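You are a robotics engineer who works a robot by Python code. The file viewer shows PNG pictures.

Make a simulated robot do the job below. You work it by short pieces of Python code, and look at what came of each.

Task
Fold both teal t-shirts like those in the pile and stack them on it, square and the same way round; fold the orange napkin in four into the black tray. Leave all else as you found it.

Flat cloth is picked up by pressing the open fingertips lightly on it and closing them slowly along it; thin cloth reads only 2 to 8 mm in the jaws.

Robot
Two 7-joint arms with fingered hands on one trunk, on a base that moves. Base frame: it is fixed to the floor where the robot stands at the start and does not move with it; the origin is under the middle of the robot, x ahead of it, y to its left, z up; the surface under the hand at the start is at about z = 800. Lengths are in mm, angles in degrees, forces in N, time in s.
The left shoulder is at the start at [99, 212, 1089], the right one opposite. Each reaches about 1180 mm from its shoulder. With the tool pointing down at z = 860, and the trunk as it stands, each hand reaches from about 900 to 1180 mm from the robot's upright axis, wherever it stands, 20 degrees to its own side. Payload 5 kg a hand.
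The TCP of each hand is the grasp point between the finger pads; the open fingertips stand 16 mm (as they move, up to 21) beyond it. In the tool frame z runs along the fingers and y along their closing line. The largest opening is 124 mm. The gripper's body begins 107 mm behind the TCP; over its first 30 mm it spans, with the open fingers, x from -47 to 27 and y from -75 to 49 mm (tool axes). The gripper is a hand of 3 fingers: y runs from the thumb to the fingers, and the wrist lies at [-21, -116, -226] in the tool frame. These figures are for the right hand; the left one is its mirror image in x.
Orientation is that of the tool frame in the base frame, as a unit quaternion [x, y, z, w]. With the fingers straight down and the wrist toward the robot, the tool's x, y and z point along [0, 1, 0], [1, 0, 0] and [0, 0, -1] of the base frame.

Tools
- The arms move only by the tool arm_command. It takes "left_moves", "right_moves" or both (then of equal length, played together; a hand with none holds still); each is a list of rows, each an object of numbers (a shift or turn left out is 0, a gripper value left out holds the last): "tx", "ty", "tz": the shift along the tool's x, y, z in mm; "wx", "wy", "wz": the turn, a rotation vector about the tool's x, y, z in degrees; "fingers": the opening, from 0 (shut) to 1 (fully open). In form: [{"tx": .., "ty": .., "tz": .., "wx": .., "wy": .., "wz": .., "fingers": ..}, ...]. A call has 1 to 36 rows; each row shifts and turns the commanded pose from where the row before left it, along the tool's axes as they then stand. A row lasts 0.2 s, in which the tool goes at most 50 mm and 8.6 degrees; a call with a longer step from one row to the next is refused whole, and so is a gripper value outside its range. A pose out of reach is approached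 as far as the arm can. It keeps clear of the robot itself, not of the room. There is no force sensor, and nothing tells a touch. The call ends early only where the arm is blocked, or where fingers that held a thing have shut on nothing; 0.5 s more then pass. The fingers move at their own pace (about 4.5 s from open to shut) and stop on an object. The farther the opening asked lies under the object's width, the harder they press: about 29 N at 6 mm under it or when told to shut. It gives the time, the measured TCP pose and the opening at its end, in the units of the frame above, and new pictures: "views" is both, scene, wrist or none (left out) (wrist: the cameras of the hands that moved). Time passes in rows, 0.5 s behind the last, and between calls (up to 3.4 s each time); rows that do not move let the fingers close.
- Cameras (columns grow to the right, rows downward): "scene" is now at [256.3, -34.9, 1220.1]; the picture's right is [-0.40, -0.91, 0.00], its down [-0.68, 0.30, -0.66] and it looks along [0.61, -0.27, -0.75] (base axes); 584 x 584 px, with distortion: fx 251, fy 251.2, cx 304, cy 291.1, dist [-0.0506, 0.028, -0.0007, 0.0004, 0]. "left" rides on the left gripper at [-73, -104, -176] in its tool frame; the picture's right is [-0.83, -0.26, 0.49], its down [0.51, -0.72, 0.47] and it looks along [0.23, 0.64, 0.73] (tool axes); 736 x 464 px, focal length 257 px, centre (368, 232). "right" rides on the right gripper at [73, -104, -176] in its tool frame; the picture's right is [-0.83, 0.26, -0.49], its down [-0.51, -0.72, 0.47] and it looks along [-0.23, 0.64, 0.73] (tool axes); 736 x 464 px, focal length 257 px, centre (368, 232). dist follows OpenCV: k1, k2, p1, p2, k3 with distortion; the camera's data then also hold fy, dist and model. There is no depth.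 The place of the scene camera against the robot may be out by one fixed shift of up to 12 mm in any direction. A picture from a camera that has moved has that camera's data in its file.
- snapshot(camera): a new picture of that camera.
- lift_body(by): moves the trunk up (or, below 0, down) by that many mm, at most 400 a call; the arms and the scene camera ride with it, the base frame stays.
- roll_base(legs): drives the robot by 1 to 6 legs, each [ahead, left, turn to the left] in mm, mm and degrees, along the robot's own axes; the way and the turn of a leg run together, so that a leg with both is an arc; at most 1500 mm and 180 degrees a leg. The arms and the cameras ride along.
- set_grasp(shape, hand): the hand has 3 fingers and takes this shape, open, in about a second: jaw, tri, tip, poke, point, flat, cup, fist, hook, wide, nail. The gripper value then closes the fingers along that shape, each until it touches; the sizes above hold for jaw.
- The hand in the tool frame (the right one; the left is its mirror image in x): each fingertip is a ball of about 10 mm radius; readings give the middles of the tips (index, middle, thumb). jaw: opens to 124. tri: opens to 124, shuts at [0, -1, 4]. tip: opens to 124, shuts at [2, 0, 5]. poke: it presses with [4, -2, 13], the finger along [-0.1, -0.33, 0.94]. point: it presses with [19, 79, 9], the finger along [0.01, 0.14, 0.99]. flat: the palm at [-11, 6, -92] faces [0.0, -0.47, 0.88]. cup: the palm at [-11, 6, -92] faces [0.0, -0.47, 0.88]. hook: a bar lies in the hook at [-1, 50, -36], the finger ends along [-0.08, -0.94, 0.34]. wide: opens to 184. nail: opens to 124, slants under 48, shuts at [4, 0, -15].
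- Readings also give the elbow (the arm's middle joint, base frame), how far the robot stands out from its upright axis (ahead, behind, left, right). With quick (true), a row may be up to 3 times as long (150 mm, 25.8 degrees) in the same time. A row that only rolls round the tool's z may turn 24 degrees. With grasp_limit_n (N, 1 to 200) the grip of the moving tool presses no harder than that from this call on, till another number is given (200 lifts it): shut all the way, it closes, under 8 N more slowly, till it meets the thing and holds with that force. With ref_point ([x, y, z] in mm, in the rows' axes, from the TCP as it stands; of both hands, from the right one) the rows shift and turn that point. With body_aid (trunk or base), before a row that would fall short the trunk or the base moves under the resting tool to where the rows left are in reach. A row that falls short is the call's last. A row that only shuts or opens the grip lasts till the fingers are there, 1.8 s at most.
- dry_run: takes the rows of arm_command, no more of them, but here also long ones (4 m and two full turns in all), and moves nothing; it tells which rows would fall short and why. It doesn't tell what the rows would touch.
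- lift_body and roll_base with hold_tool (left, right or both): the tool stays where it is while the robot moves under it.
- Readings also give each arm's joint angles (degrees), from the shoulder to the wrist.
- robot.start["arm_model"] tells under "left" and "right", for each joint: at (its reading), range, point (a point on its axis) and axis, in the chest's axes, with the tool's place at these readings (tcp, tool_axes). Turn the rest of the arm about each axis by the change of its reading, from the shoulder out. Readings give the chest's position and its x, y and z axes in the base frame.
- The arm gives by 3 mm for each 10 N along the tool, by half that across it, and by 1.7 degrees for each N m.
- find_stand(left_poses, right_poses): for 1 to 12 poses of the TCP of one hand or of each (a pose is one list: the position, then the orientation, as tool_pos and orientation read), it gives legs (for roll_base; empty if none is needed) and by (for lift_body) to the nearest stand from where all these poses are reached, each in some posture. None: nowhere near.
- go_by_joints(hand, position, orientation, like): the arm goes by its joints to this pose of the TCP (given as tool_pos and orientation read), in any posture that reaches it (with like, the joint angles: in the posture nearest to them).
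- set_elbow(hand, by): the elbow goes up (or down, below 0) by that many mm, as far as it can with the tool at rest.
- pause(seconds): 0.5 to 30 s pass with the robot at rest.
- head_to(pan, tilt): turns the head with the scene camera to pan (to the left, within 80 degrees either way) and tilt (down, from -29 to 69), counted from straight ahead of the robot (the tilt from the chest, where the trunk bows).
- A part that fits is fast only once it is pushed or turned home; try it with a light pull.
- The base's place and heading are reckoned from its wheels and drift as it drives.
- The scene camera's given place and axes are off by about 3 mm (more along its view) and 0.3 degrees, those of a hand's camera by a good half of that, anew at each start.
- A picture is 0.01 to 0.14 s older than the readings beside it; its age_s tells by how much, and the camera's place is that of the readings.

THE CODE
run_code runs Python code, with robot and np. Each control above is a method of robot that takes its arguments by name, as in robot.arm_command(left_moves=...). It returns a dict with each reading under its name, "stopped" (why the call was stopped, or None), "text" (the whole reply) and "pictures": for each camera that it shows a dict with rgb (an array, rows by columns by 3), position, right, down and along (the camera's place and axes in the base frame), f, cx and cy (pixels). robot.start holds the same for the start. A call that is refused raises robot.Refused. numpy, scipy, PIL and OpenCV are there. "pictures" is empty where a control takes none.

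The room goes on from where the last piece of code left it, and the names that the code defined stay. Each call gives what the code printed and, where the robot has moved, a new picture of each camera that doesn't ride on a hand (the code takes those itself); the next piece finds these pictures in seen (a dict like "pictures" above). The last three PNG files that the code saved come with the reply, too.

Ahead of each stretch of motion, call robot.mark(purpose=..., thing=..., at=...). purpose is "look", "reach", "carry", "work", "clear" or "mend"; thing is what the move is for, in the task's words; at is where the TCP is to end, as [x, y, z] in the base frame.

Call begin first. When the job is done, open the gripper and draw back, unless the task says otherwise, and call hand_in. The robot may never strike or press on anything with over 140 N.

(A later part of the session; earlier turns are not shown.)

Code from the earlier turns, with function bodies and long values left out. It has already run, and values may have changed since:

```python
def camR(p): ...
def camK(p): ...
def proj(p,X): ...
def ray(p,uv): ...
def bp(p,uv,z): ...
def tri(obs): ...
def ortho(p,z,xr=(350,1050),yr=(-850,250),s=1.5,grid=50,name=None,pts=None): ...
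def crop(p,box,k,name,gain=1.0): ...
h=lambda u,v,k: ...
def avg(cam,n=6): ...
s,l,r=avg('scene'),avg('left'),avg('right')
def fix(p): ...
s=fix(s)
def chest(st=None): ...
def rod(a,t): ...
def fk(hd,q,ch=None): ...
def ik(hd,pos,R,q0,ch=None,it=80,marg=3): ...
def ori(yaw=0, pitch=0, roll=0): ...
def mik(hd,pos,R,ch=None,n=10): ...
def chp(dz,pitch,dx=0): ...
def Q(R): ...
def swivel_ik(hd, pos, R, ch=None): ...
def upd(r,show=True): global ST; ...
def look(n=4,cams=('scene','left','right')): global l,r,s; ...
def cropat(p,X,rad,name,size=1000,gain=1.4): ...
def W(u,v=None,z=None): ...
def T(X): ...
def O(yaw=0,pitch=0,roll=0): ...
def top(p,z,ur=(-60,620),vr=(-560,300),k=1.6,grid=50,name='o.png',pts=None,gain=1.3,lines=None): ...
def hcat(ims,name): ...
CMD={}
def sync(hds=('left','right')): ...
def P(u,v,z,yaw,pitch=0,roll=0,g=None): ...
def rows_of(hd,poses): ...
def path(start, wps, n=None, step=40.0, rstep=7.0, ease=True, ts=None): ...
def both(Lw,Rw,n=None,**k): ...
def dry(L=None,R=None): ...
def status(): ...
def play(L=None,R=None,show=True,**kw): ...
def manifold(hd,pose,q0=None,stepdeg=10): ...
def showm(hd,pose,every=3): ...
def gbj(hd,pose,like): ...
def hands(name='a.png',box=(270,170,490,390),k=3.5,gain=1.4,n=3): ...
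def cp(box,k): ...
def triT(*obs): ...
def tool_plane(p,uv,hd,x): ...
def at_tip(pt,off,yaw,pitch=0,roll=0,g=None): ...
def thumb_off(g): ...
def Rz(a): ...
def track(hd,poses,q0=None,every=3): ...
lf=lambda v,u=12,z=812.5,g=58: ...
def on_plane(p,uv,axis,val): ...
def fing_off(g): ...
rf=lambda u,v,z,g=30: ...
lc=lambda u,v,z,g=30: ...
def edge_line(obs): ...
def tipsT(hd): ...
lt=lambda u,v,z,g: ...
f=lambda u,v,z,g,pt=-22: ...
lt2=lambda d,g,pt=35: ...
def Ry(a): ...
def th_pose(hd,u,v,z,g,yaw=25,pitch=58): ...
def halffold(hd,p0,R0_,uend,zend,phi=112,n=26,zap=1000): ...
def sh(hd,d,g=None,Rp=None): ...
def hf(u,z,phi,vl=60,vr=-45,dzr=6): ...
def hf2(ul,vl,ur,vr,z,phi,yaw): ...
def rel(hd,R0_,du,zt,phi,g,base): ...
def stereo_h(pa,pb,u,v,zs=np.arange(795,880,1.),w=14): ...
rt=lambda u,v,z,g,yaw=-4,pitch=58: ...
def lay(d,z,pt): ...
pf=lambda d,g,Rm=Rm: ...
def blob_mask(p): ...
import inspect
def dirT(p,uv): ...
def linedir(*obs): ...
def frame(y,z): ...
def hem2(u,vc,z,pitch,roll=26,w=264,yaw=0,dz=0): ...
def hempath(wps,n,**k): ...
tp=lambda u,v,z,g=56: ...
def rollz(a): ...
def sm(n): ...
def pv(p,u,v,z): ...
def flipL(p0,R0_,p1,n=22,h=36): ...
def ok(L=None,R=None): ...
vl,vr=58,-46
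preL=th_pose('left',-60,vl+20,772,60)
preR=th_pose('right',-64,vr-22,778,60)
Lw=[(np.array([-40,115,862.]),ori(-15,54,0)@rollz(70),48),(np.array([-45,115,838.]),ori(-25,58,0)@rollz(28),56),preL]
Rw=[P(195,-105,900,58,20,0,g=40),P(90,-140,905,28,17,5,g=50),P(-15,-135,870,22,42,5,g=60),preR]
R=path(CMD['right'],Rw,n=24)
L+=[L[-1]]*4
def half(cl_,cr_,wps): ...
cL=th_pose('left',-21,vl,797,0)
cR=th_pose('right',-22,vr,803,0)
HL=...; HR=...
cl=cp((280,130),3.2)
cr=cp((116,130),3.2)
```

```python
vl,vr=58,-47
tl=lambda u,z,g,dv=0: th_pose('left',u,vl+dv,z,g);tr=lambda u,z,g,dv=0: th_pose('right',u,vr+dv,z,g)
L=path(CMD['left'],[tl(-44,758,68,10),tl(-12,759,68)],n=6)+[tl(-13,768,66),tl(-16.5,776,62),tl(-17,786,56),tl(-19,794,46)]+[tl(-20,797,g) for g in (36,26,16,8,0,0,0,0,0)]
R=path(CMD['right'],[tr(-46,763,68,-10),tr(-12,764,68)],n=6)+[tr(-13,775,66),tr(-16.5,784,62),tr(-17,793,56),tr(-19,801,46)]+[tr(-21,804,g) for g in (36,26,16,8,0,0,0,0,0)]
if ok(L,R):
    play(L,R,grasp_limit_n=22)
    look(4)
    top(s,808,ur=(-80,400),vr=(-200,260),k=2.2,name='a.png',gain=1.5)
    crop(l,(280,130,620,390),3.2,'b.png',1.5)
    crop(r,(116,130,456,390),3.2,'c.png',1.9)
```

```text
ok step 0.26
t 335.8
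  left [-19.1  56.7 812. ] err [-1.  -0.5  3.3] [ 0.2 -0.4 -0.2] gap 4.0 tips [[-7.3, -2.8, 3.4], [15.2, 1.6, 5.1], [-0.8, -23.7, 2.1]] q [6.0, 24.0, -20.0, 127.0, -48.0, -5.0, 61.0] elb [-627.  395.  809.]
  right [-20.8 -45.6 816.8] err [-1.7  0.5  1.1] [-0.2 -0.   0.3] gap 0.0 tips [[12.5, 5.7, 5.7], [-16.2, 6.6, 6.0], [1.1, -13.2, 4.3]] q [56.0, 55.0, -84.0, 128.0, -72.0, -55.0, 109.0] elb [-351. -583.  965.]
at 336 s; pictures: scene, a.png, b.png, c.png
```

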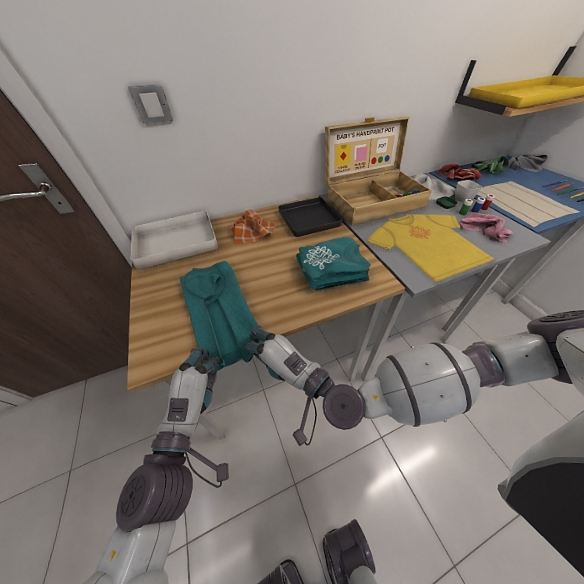

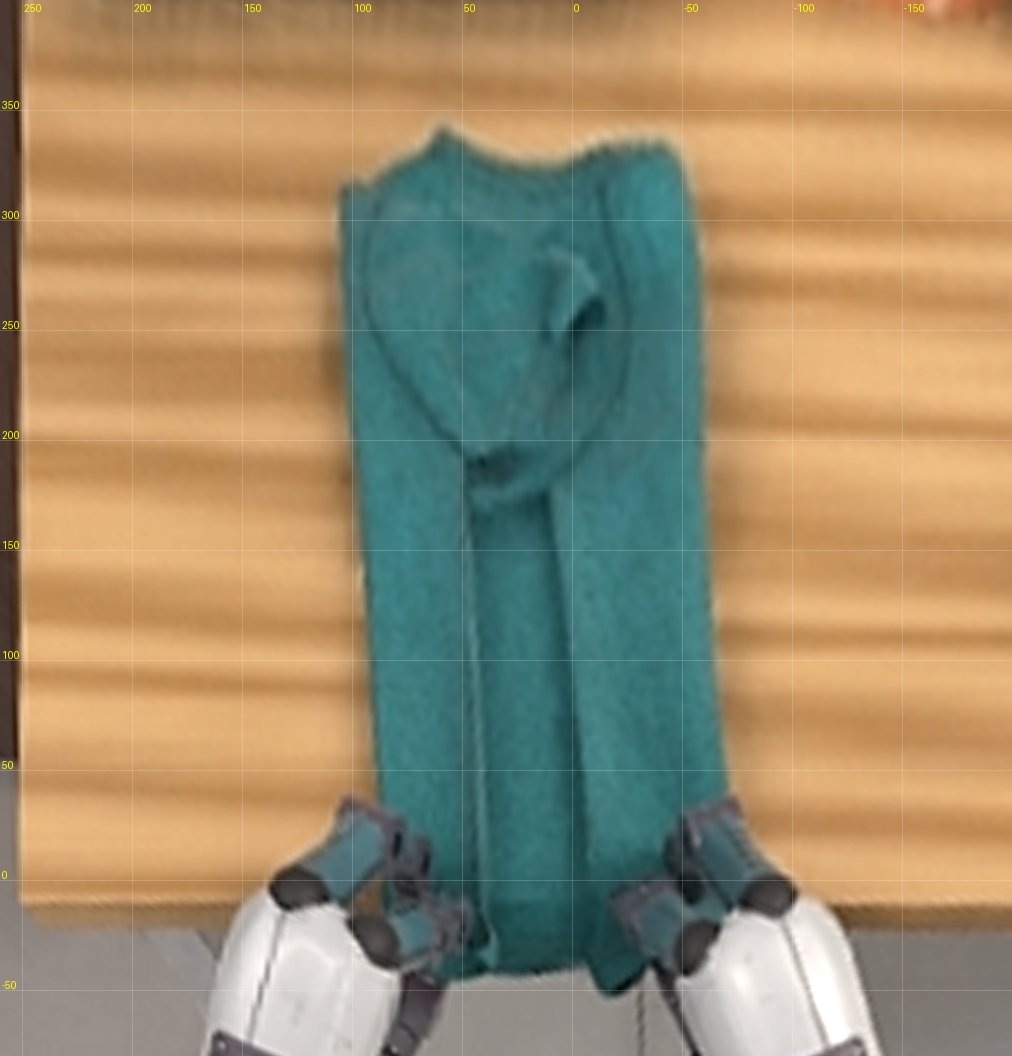

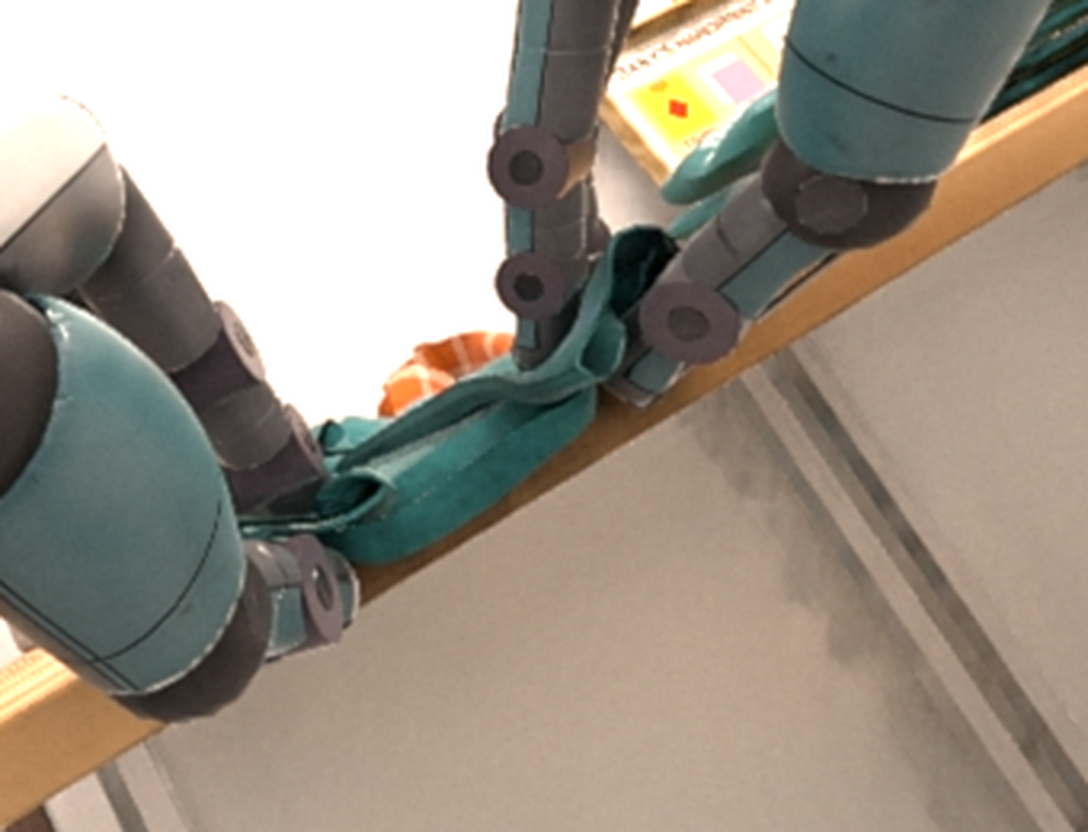

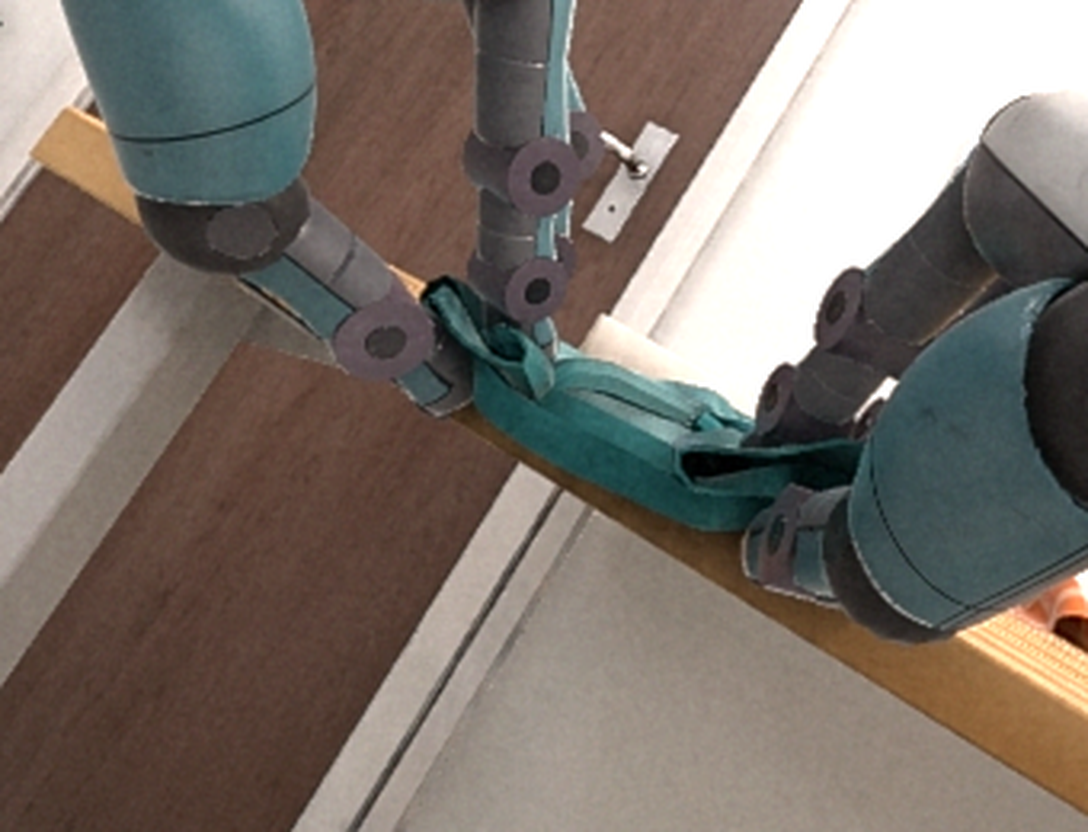

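```python
robot.mark(purpose='work',thing='second teal t-shirt: fold the hem up to the shoulders',at=W([250,70,843]).round().tolist())
L=path(CMD['left'],[sh('left',(-55,13,8))],n=6);R=path(CMD['right'],[sh('right',(-60,12,2))],n=6)
if ok(L,R):
    play(L,R,grasp_limit_n=22)
    look(4)
    top(s,806,ur=(-120,360),vr=(-200,260),k=2.2,name='a.png',gain=1.5)
    crop(l,(280,130,620,390),3.2,'b.png',1.5)
    crop(r,(116,130,456,390),3.2,'c.png',1.9)
```

```text
ok step 0.27
t 337.8
  left [-73.4  69.7 817.1] err [-0.2 -0.4  0.4] [ 0.2 -0.  -0.1] gap 1.1 tips [[-7.0, -2.6, 3.0], [15.5, -0.1, 3.0], [0.3, -23.5, 3.1]] q [-3.0, 22.0, -16.0, 132.0, -49.0, -1.0, 60.0] elb [-695.  385.  831.]
  right [-79.7 -33.8 817.7] err [-0.5  0.4 -0. ] [-0.1  0.1  0.3] gap 0.0 tips [[12.6, 7.4, 5.5], [-16.4, 5.7, 5.0], [0.4, -13.1, 4.8]] q [51.0, 55.0, -86.0, 132.0, -76.0, -59.0, 106.0] elb [-374. -583.  954.]
at 338 s; pictures: scene, a.png, b.png, c.png
```

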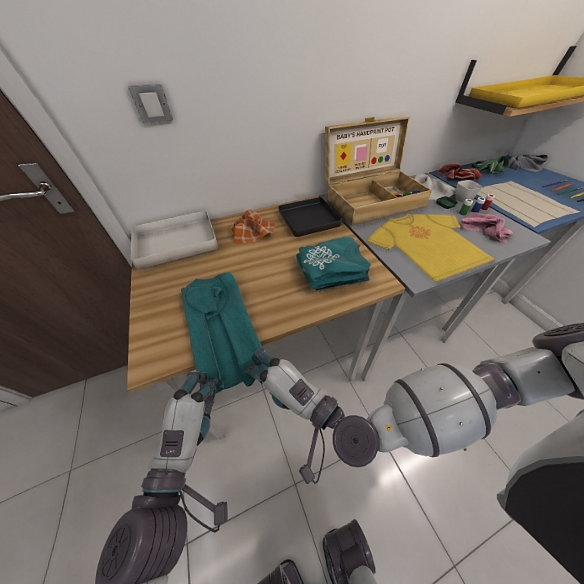

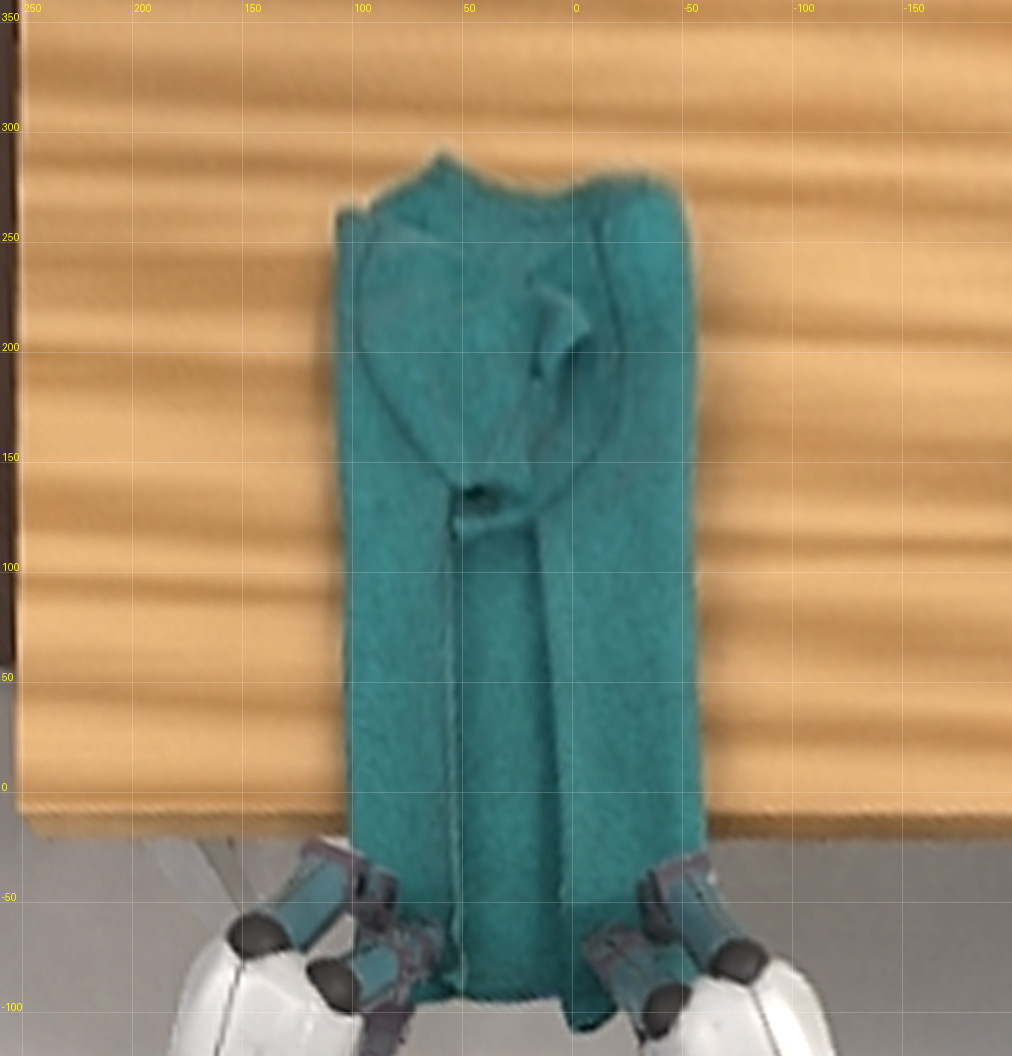

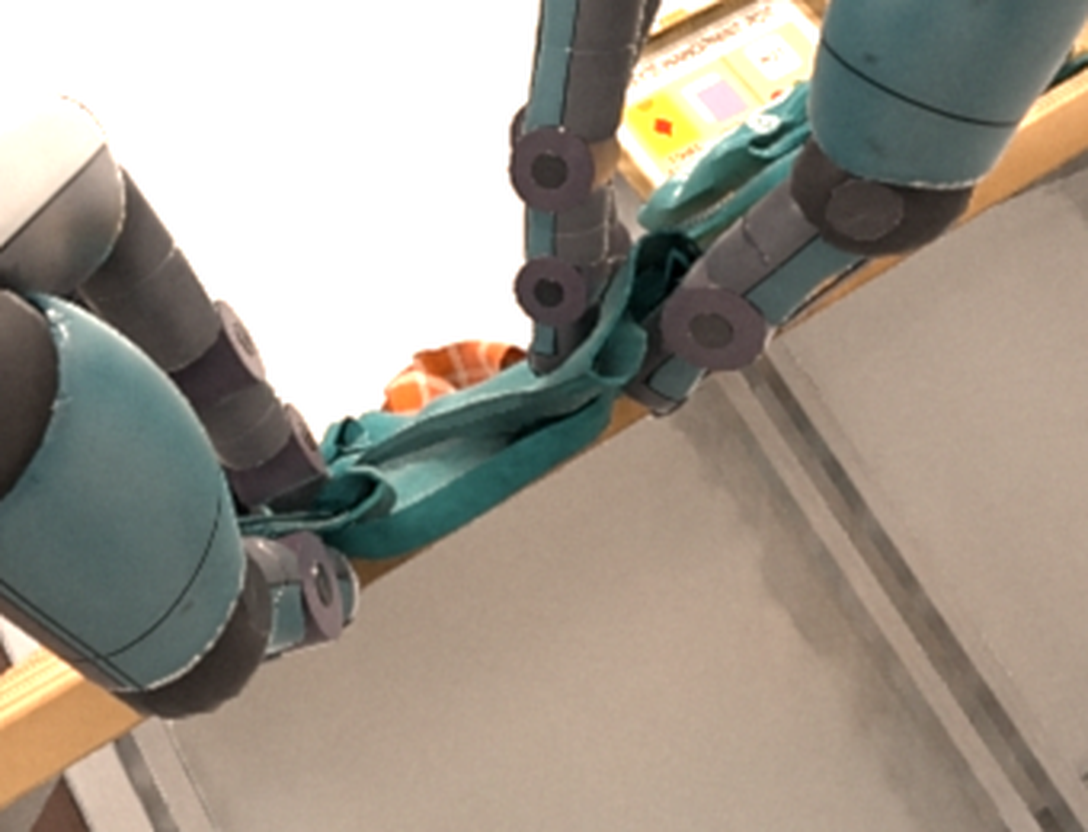

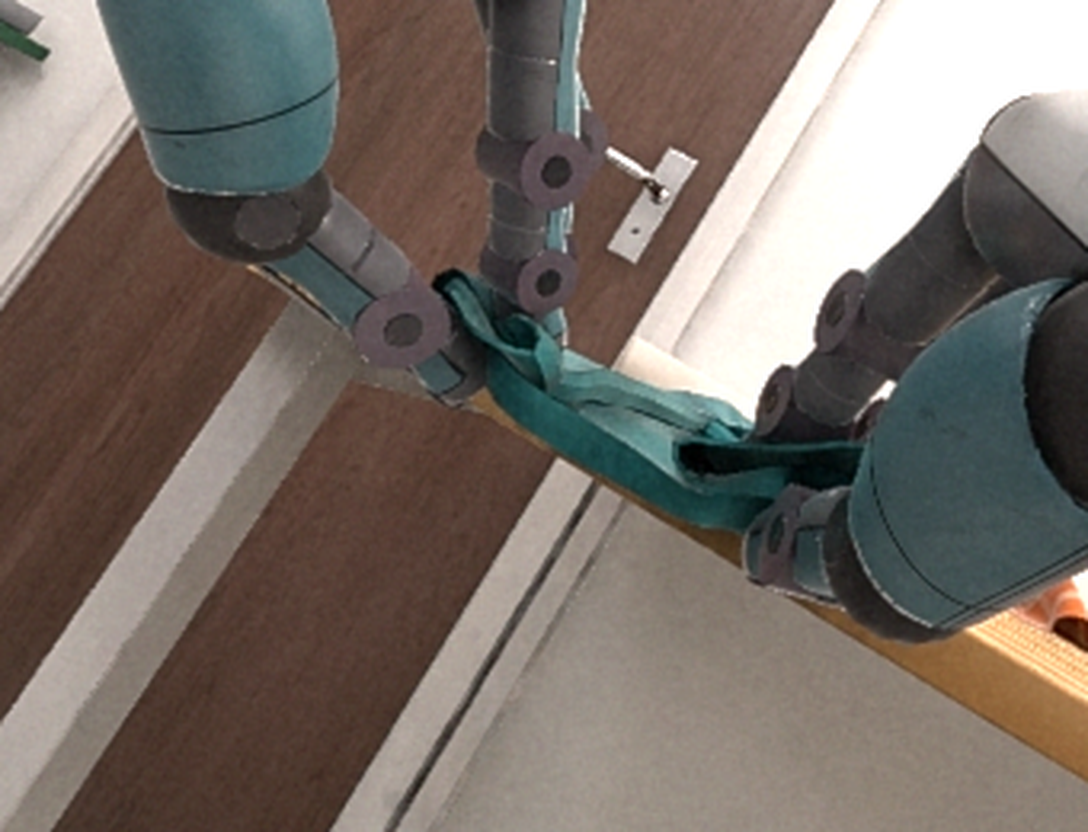

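```python
cl0,cr0=CMD['left'],CMD['right']
wl=[(-28,70,860,8),(40,71,922,35),(108,73,956,56),(190,74,922,85),(254,76,840,108)]
wr=[(-33,-34,862,8),(35,-33,925,35),(103,-31,960,56),(185,-30,927,85),(249,-28,847,108)]
ts=[0,75,175,255,345,455]
L=path(cl0,[(np.array(w[:3],float),Ry(w[3])@cl0[1],0) for w in wl],n=26,ts=ts)
R=path(cr0,[(np.array(w[:3],float),Ry(w[3])@cr0[1],0) for w in wr],n=26,ts=ts)
if ok(L,R):
    play(L,R,grasp_limit_n=22)
    look(4)
    top(s,815,ur=(-20,360),vr=(-200,260),k=2.2,name='a.png',gain=1.5)
    top(l,820,ur=(-20,360),vr=(-200,260),k=2.2,name='b.png',gain=1.5)
    top(r,820,ur=(-20,360),vr=(-200,260),k=2.2,name='c.png',gain=1.8)
```

```text
ok step 0.69
t 343.7
  left [252.7  76.4 840.8] err [-1.3  0.4  0.8] [ 0.2 -0.1 -0.2] gap 0.9 tips [[-6.9, -4.0, 2.9], [14.1, -1.4, 3.3], [0.3, -23.5, 3.1]] q [89.0, 18.0, -48.0, 52.0, 77.0, -96.0, 29.0] elb [ -81.  336. 1030.]
  right [247.2 -26.3 847.4] err [-1.8  1.7  0.4] [-0.  -0.1  0.1] gap 0.0 tips [[12.1, 4.3, 4.2], [-16.4, 5.7, 5.0], [-1.4, -12.8, 3.8]] q [100.0, 21.0, -78.0, 53.0, 102.0, -82.0, 33.0] elb [ -56. -351. 1102.]
at 345 s; pictures: scene, a.png, b.png, c.png
```

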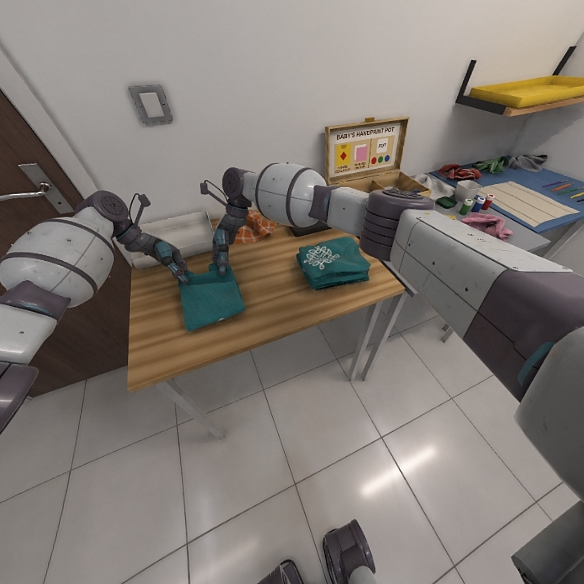

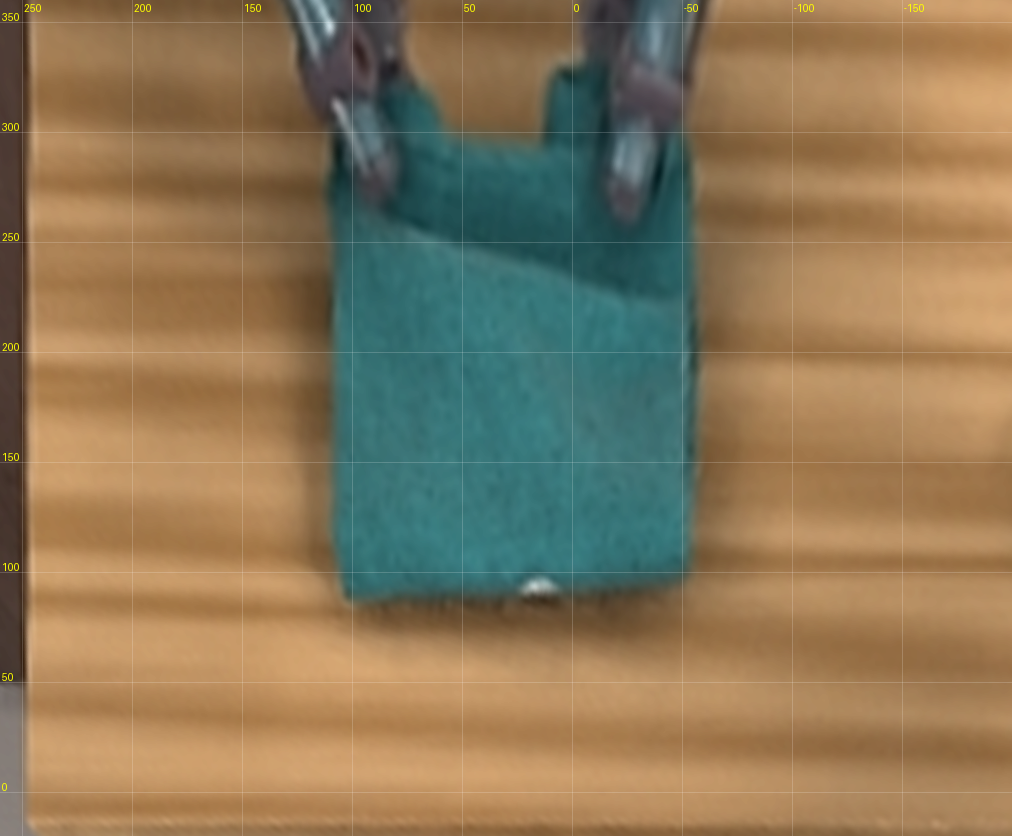

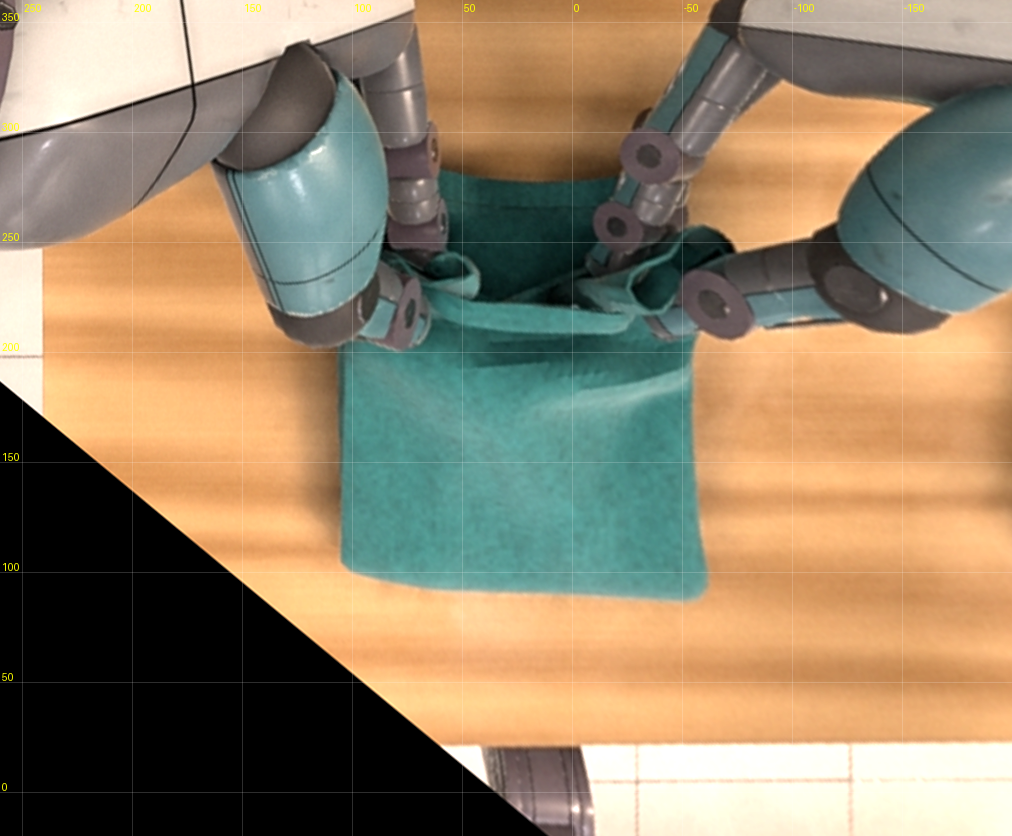

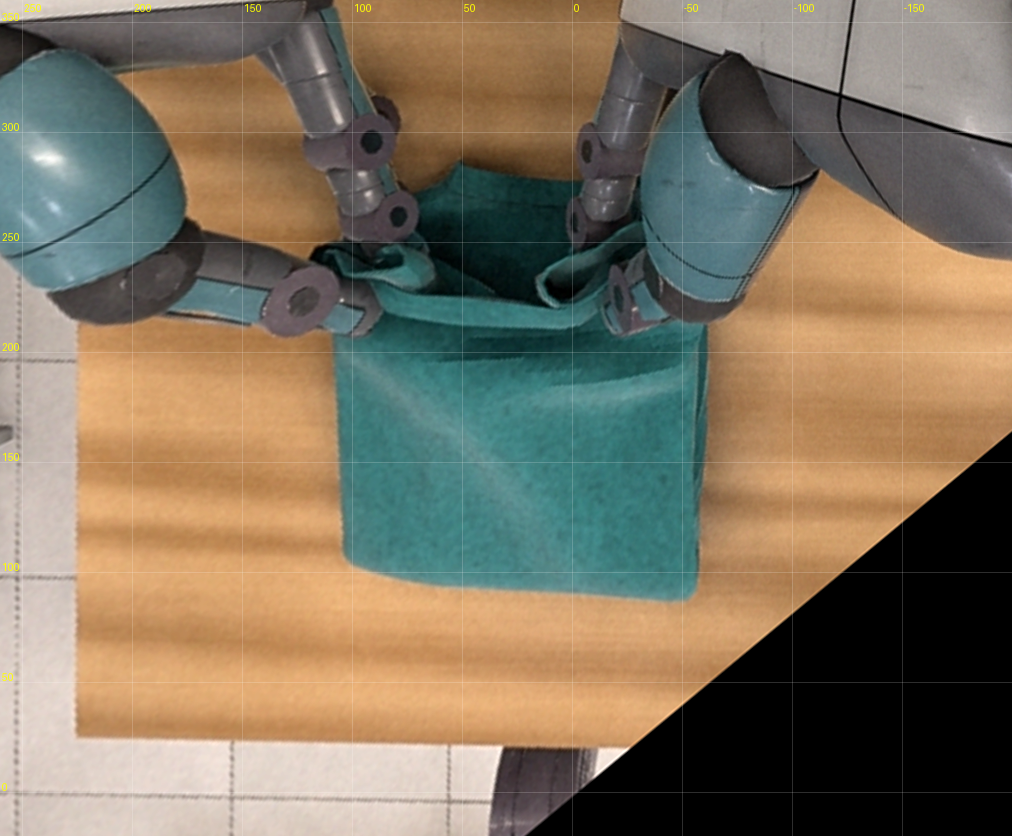

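```python
robot.mark(purpose='clear',thing='hem of the second teal t-shirt',at=W([315,80,865]).round().tolist())
out={}
for hd,dv in (('left',4),('right',-4)):
    p,Rm,_=CMD[hd];o=[(p+np.array([0,0,1.]),Rm,12),(p+np.array([3,0,3.]),Rm,20),(p+np.array([6,0,4.]),Rm,22)]
    o+=path(o[-1],[(p+np.array([38,dv/2,5.]),Rm,22),(p+np.array([62,dv*2,28.]),Ry(-10)@Rm,24)],n=7);out[hd]=o
if ok(out['left'],out['right']):
    play(out['left'],out['right'])
    look(4)
    top(s,822,ur=(-20,360),vr=(-200,260),k=2.2,name='a.png',gain=1.5)
    top(l,828,ur=(-20,360),vr=(-200,260),k=2.2,name='b.png',gain=1.5)
    top(r,828,ur=(-20,360),vr=(-200,260),k=2.2,name='c.png',gain=1.8)
```

```text
ok step 0.32
t 347.4
  left [315.6  84.1 868.4] err [-0.4  0.1  0.4] [-0.  -0.2 -0. ] gap 23.2 tips [[-7.6, 21.0, 5.2], [15.0, 22.0, 4.9], [0.0, -23.2, 4.2]] q [94.0, 17.0, -49.0, 45.0, 75.0, -89.0, 22.0] elb [ -62.  323. 1066.]
  right [309.9 -35.1 875. ] err [-1.1  0.9  0. ] [0.2 0.  0.2] gap 22.3 tips [[9.1, 21.2, 5.2], [-15.9, 22.5, 5.0], [-0.7, -22.8, 3.9]] q [104.0, 19.0, -78.0, 47.0, 99.0, -78.0, 27.0] elb [ -45. -333. 1128.]
at 347 s; pictures: scene, a.png, b.png, c.png
```

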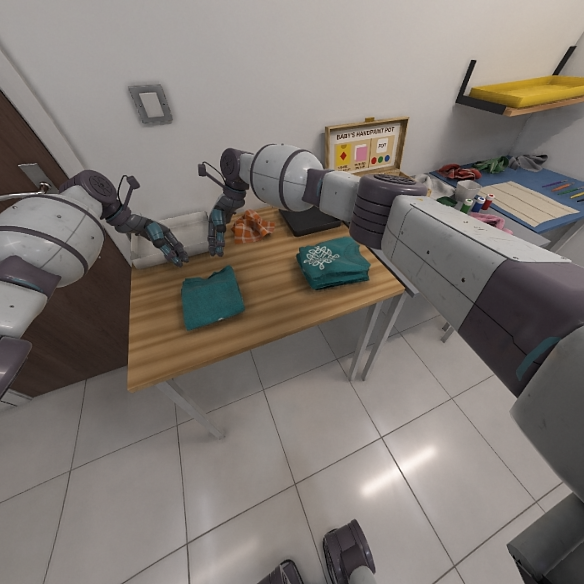

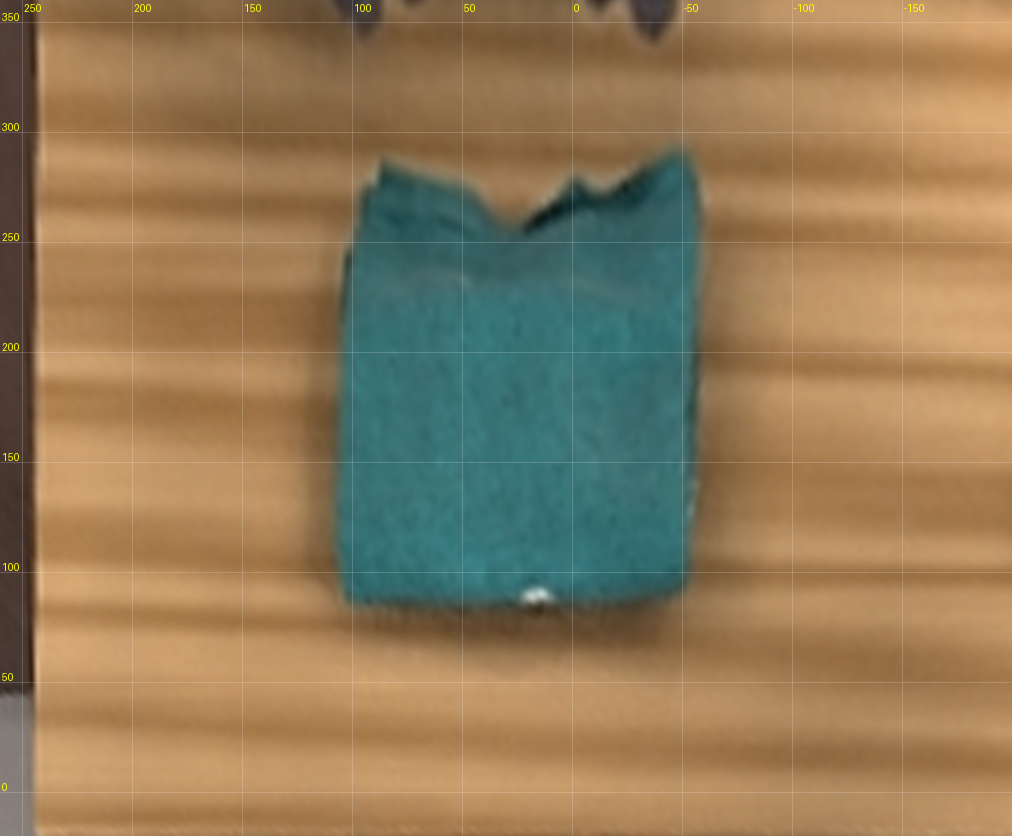

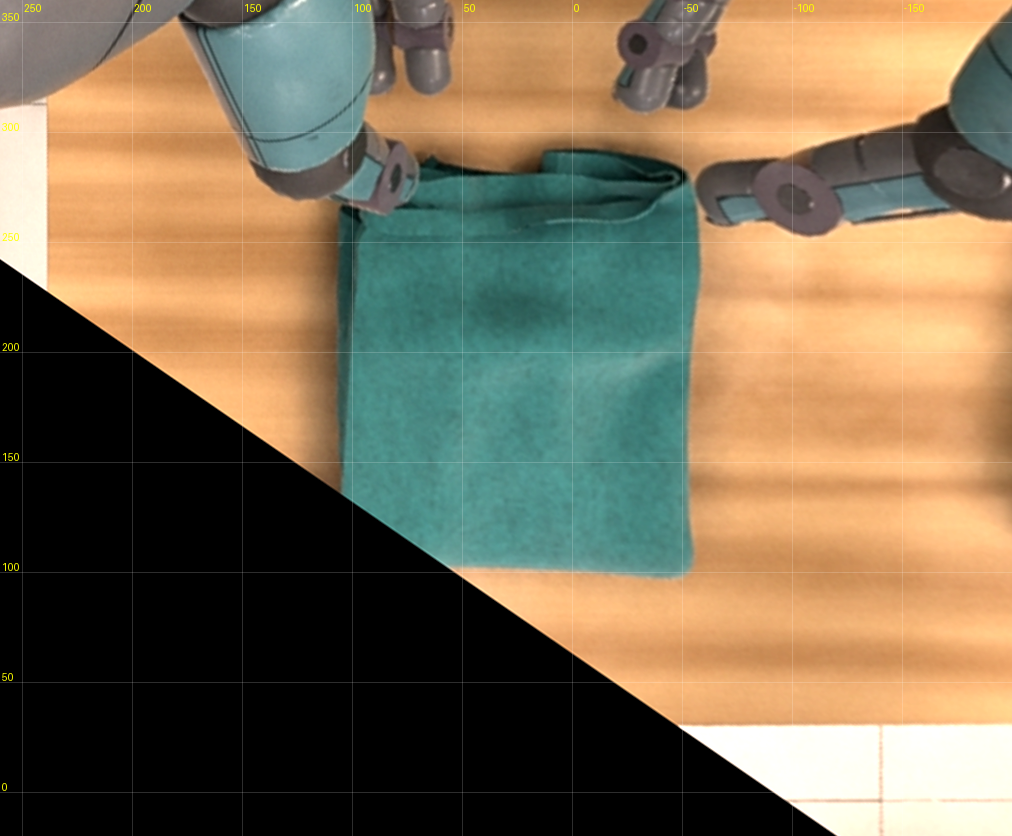

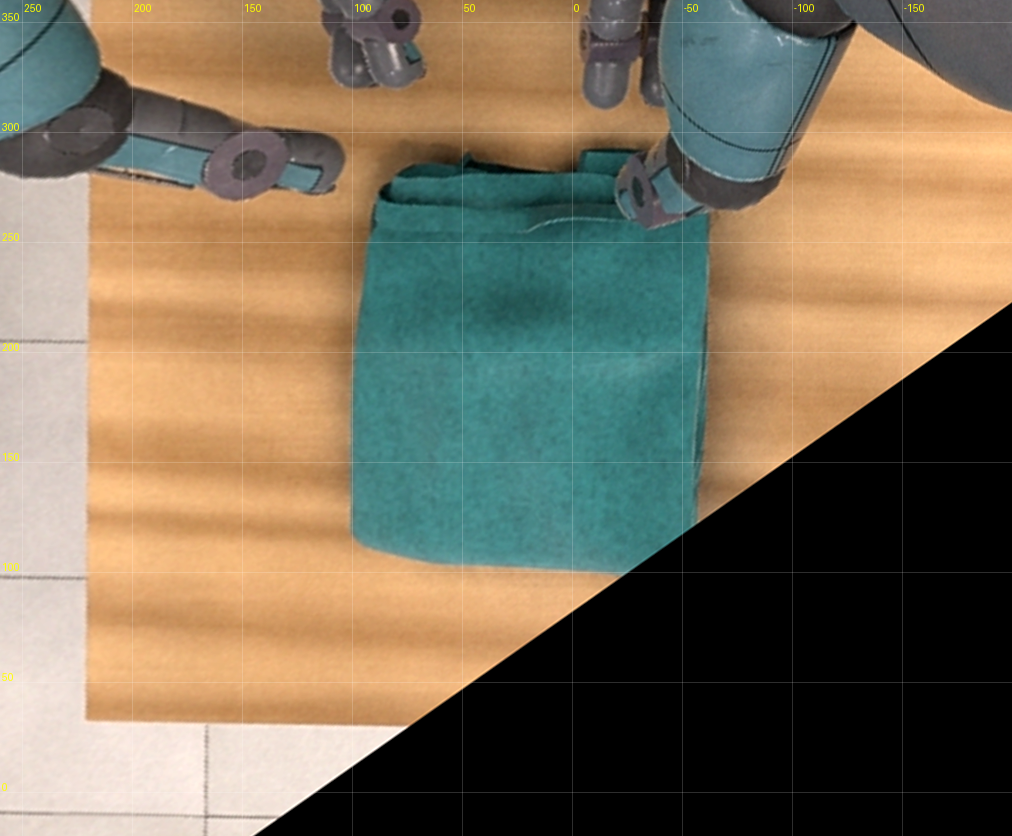

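```python
vc=26
Rw=[(np.array([240,-65,950.]),Ry(65)@cr0[1],40),(np.array([70,-60,935.]),Ry(22)@cr0[1],55),rt(-55,0,830,64,yaw=8),rt(-48,vc-2,792,64,yaw=-1),rt(-20,vc,790,64,yaw=-1)]
R=path(CMD['right'],Rw,n=25)
Lw=[P(285,85,915,-50,-22,0,g=66),P(232,vc,885,-91,0,0,g=66),P(228,vc,845,-91,0,0,g=66),P(228,vc,829,-91,0,0,g=66)]
L=[CMD['left']]*3+path(CMD['left'],Lw,n=22,ts=[0,6,12,14.5,16.5])
print([int(np.linalg.norm(a[0]-b[0])) for a,b in zip(L,R)])
track('right',R,every=6);track('left',L,every=6)
robot.mark(purpose='reach',thing='folded second teal t-shirt',at=W([228,vc,829]).round().tolist())
if ok(L,R):
    play(L,R)
    look(4)
    top(s,818,ur=(-80,360),vr=(-200,260),k=2.2,name='a.png',gain=1.5)
    crop(r,(116,130,456,390),3.2,'c.png',1.9)
```

```text
[123, 132, 143, 153, 160, 165, 169, 171, 175, 181, 189, 196, 200, 202, 204, 208, 214, 226, 242, 257, 265, 264, 259, 243, 229]
0 True [104, 21, -78, 51, 98, -76, 28] m 39 elb [ -49. -349. 1129.] wr [ 352. -165. 1098.]
6 True [103, 43, -78, 94, 74, -56, 48] m 49 elb [-131. -510. 1145.] wr [ 177. -191. 1160.]
12 True [87, 55, -74, 125, 22, -48, 75] m 18 elb [-231. -585. 1089.] wr [ -32. -189. 1092.]
18 True [58, 50, -74, 140, -41, -67, 85] m 4 elb [-321. -555.  946.] wr [-233. -121.  968.]
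24 True [44, 30, -73, 123, -69, -78, 83] m 21 elb [-363. -420.  821.] wr [-254.    9.  850.]
0 True [94, 17, -50, 45, 75, -89, 22] m 26 elb [ -61.  322. 1068.] wr [ 368.  210. 1083.]
6 True [98, 19, -59, 54, 75, -88, 8] m 26 elb [ -57.  342. 1094.] wr [ 347.  165. 1137.]
12 True [98, 27, -65, 74, 76, -81, -18] m 34 elb [ -75.  396. 1100.] wr [ 273.  130. 1161.]
18 True [92, 28, -61, 77, 92, -75, -51] m 40 elb [ -97.  406. 1055.] wr [ 255.  141. 1108.]
24 True [89, 28, -63, 75, 92, -71, -54] m 43 elb [-105.  404. 1036.] wr [ 251.  141. 1054.]
ok step 0.9
t 352.8
  left [227.4  25.7 828.9] err [-0.6 -0.3 -0.1] [-0.1  0.1 -0.3] gap 63.6 tips [[-8.1, 43.2, 4.7], [15.2, 42.7, 5.2], [0.1, -44.3, 3.9]] q [83.0, 24.0, -52.0, 75.0, 84.0, -78.0, -55.0] elb [-117.  381.  996.]
  right [ -1.7  26.1 828.9] err [-0.7  0.5  0. ] [0.1 0.  0.1] gap 62.3 tips [[8.9, 41.1, 4.8], [-15.8, 41.1, 5.9], [-0.3, -43.2, 4.0]] q [52.0, 31.0, -81.0, 123.0, -66.0, -85.0, 86.0] elb [-317. -430.  845.]
at 355 s; pictures: scene, a.png, c.png
```

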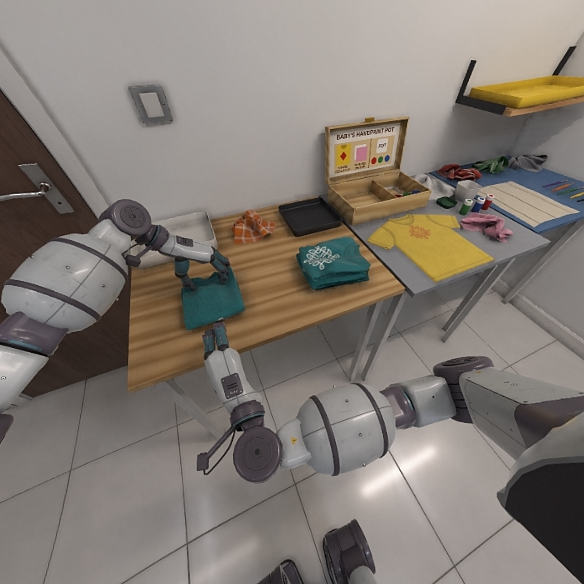

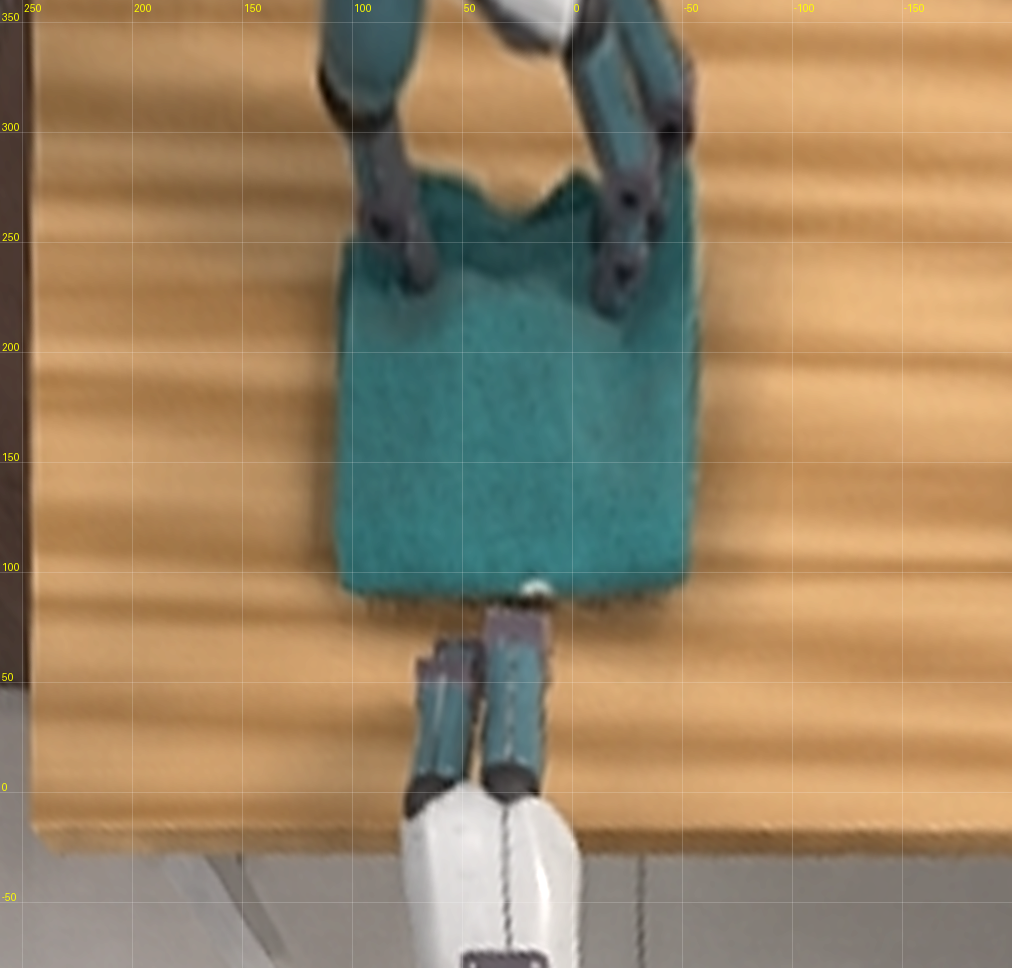

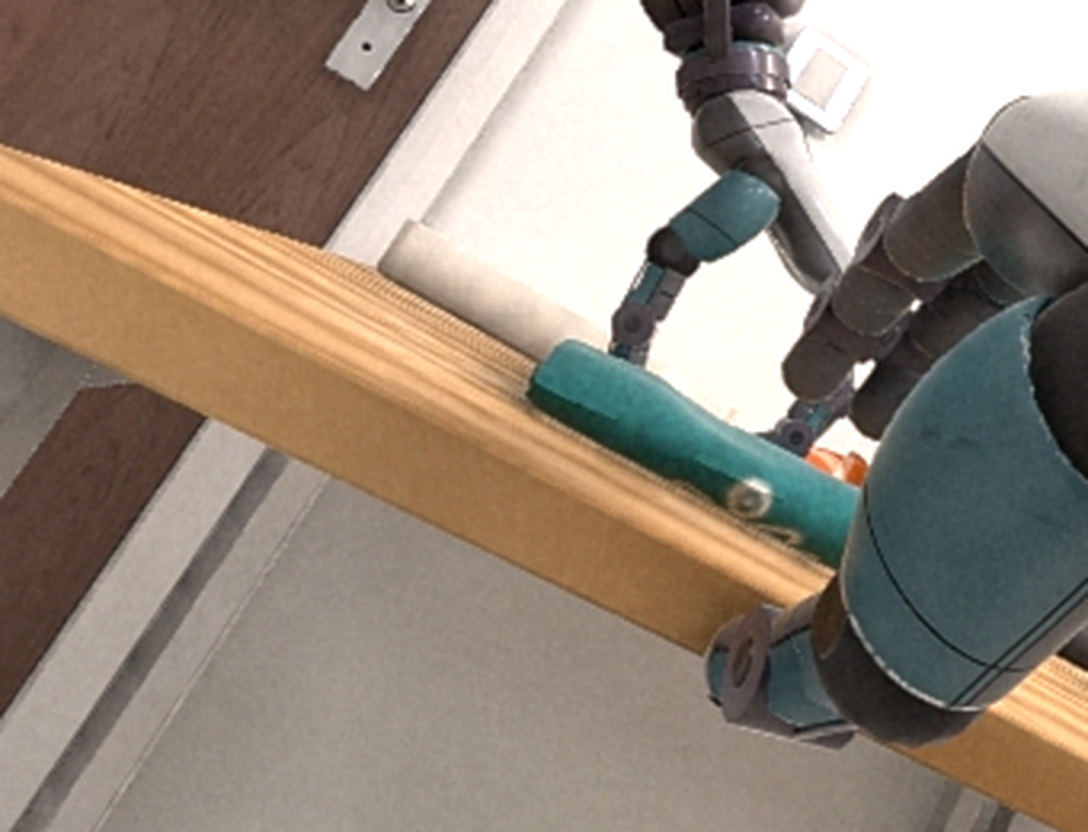

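```python
robot.mark(purpose='carry',thing='folded second teal t-shirt: slide its fold over the table edge',at=W([98,vc,825]).round().tolist())
L=[P(228,vc,825,-91,g=66)];L+=path(L[0],[P(100,vc,825,-90,g=66)],n=11)
if ok(L):
    play(L,None)
    look(4)
    top(s,818,ur=(-80,360),vr=(-200,260),k=2.2,name='a.png',gain=1.5)
    top(l,822,ur=(-80,200),vr=(-120,200),k=3.2,name='b.png',gain=1.4)
    crop(r,(116,130,456,390),3.2,'c.png',1.9)
```

```text
ok step 0.27
t 357.8
  left [100.3  26.1 825.3] err [0.3 0.1 0.3] [ 0.  -0.3 -0.1] gap 65.3 tips [[-9.0, 42.0, 4.6], [15.2, 42.7, 5.2], [0.1, -44.3, 3.9]] q [74.0, 34.0, -52.0, 100.0, 80.0, -75.0, -41.0] elb [-182.  453.  965.]
  right [ -1.8  26.3 829.1] err [-0.8  0.7  0.2] [0.2 0.  0.2] gap 62.3 tips [[8.9, 41.1, 4.8], [-15.8, 41.1, 5.9], [-0.3, -43.2, 4.0]] q [52.0, 31.0, -81.0, 123.0, -66.0, -85.0, 86.0] elb [-317. -430.  845.]
at 358 s; pictures: scene, a.png, b.png, c.png
```

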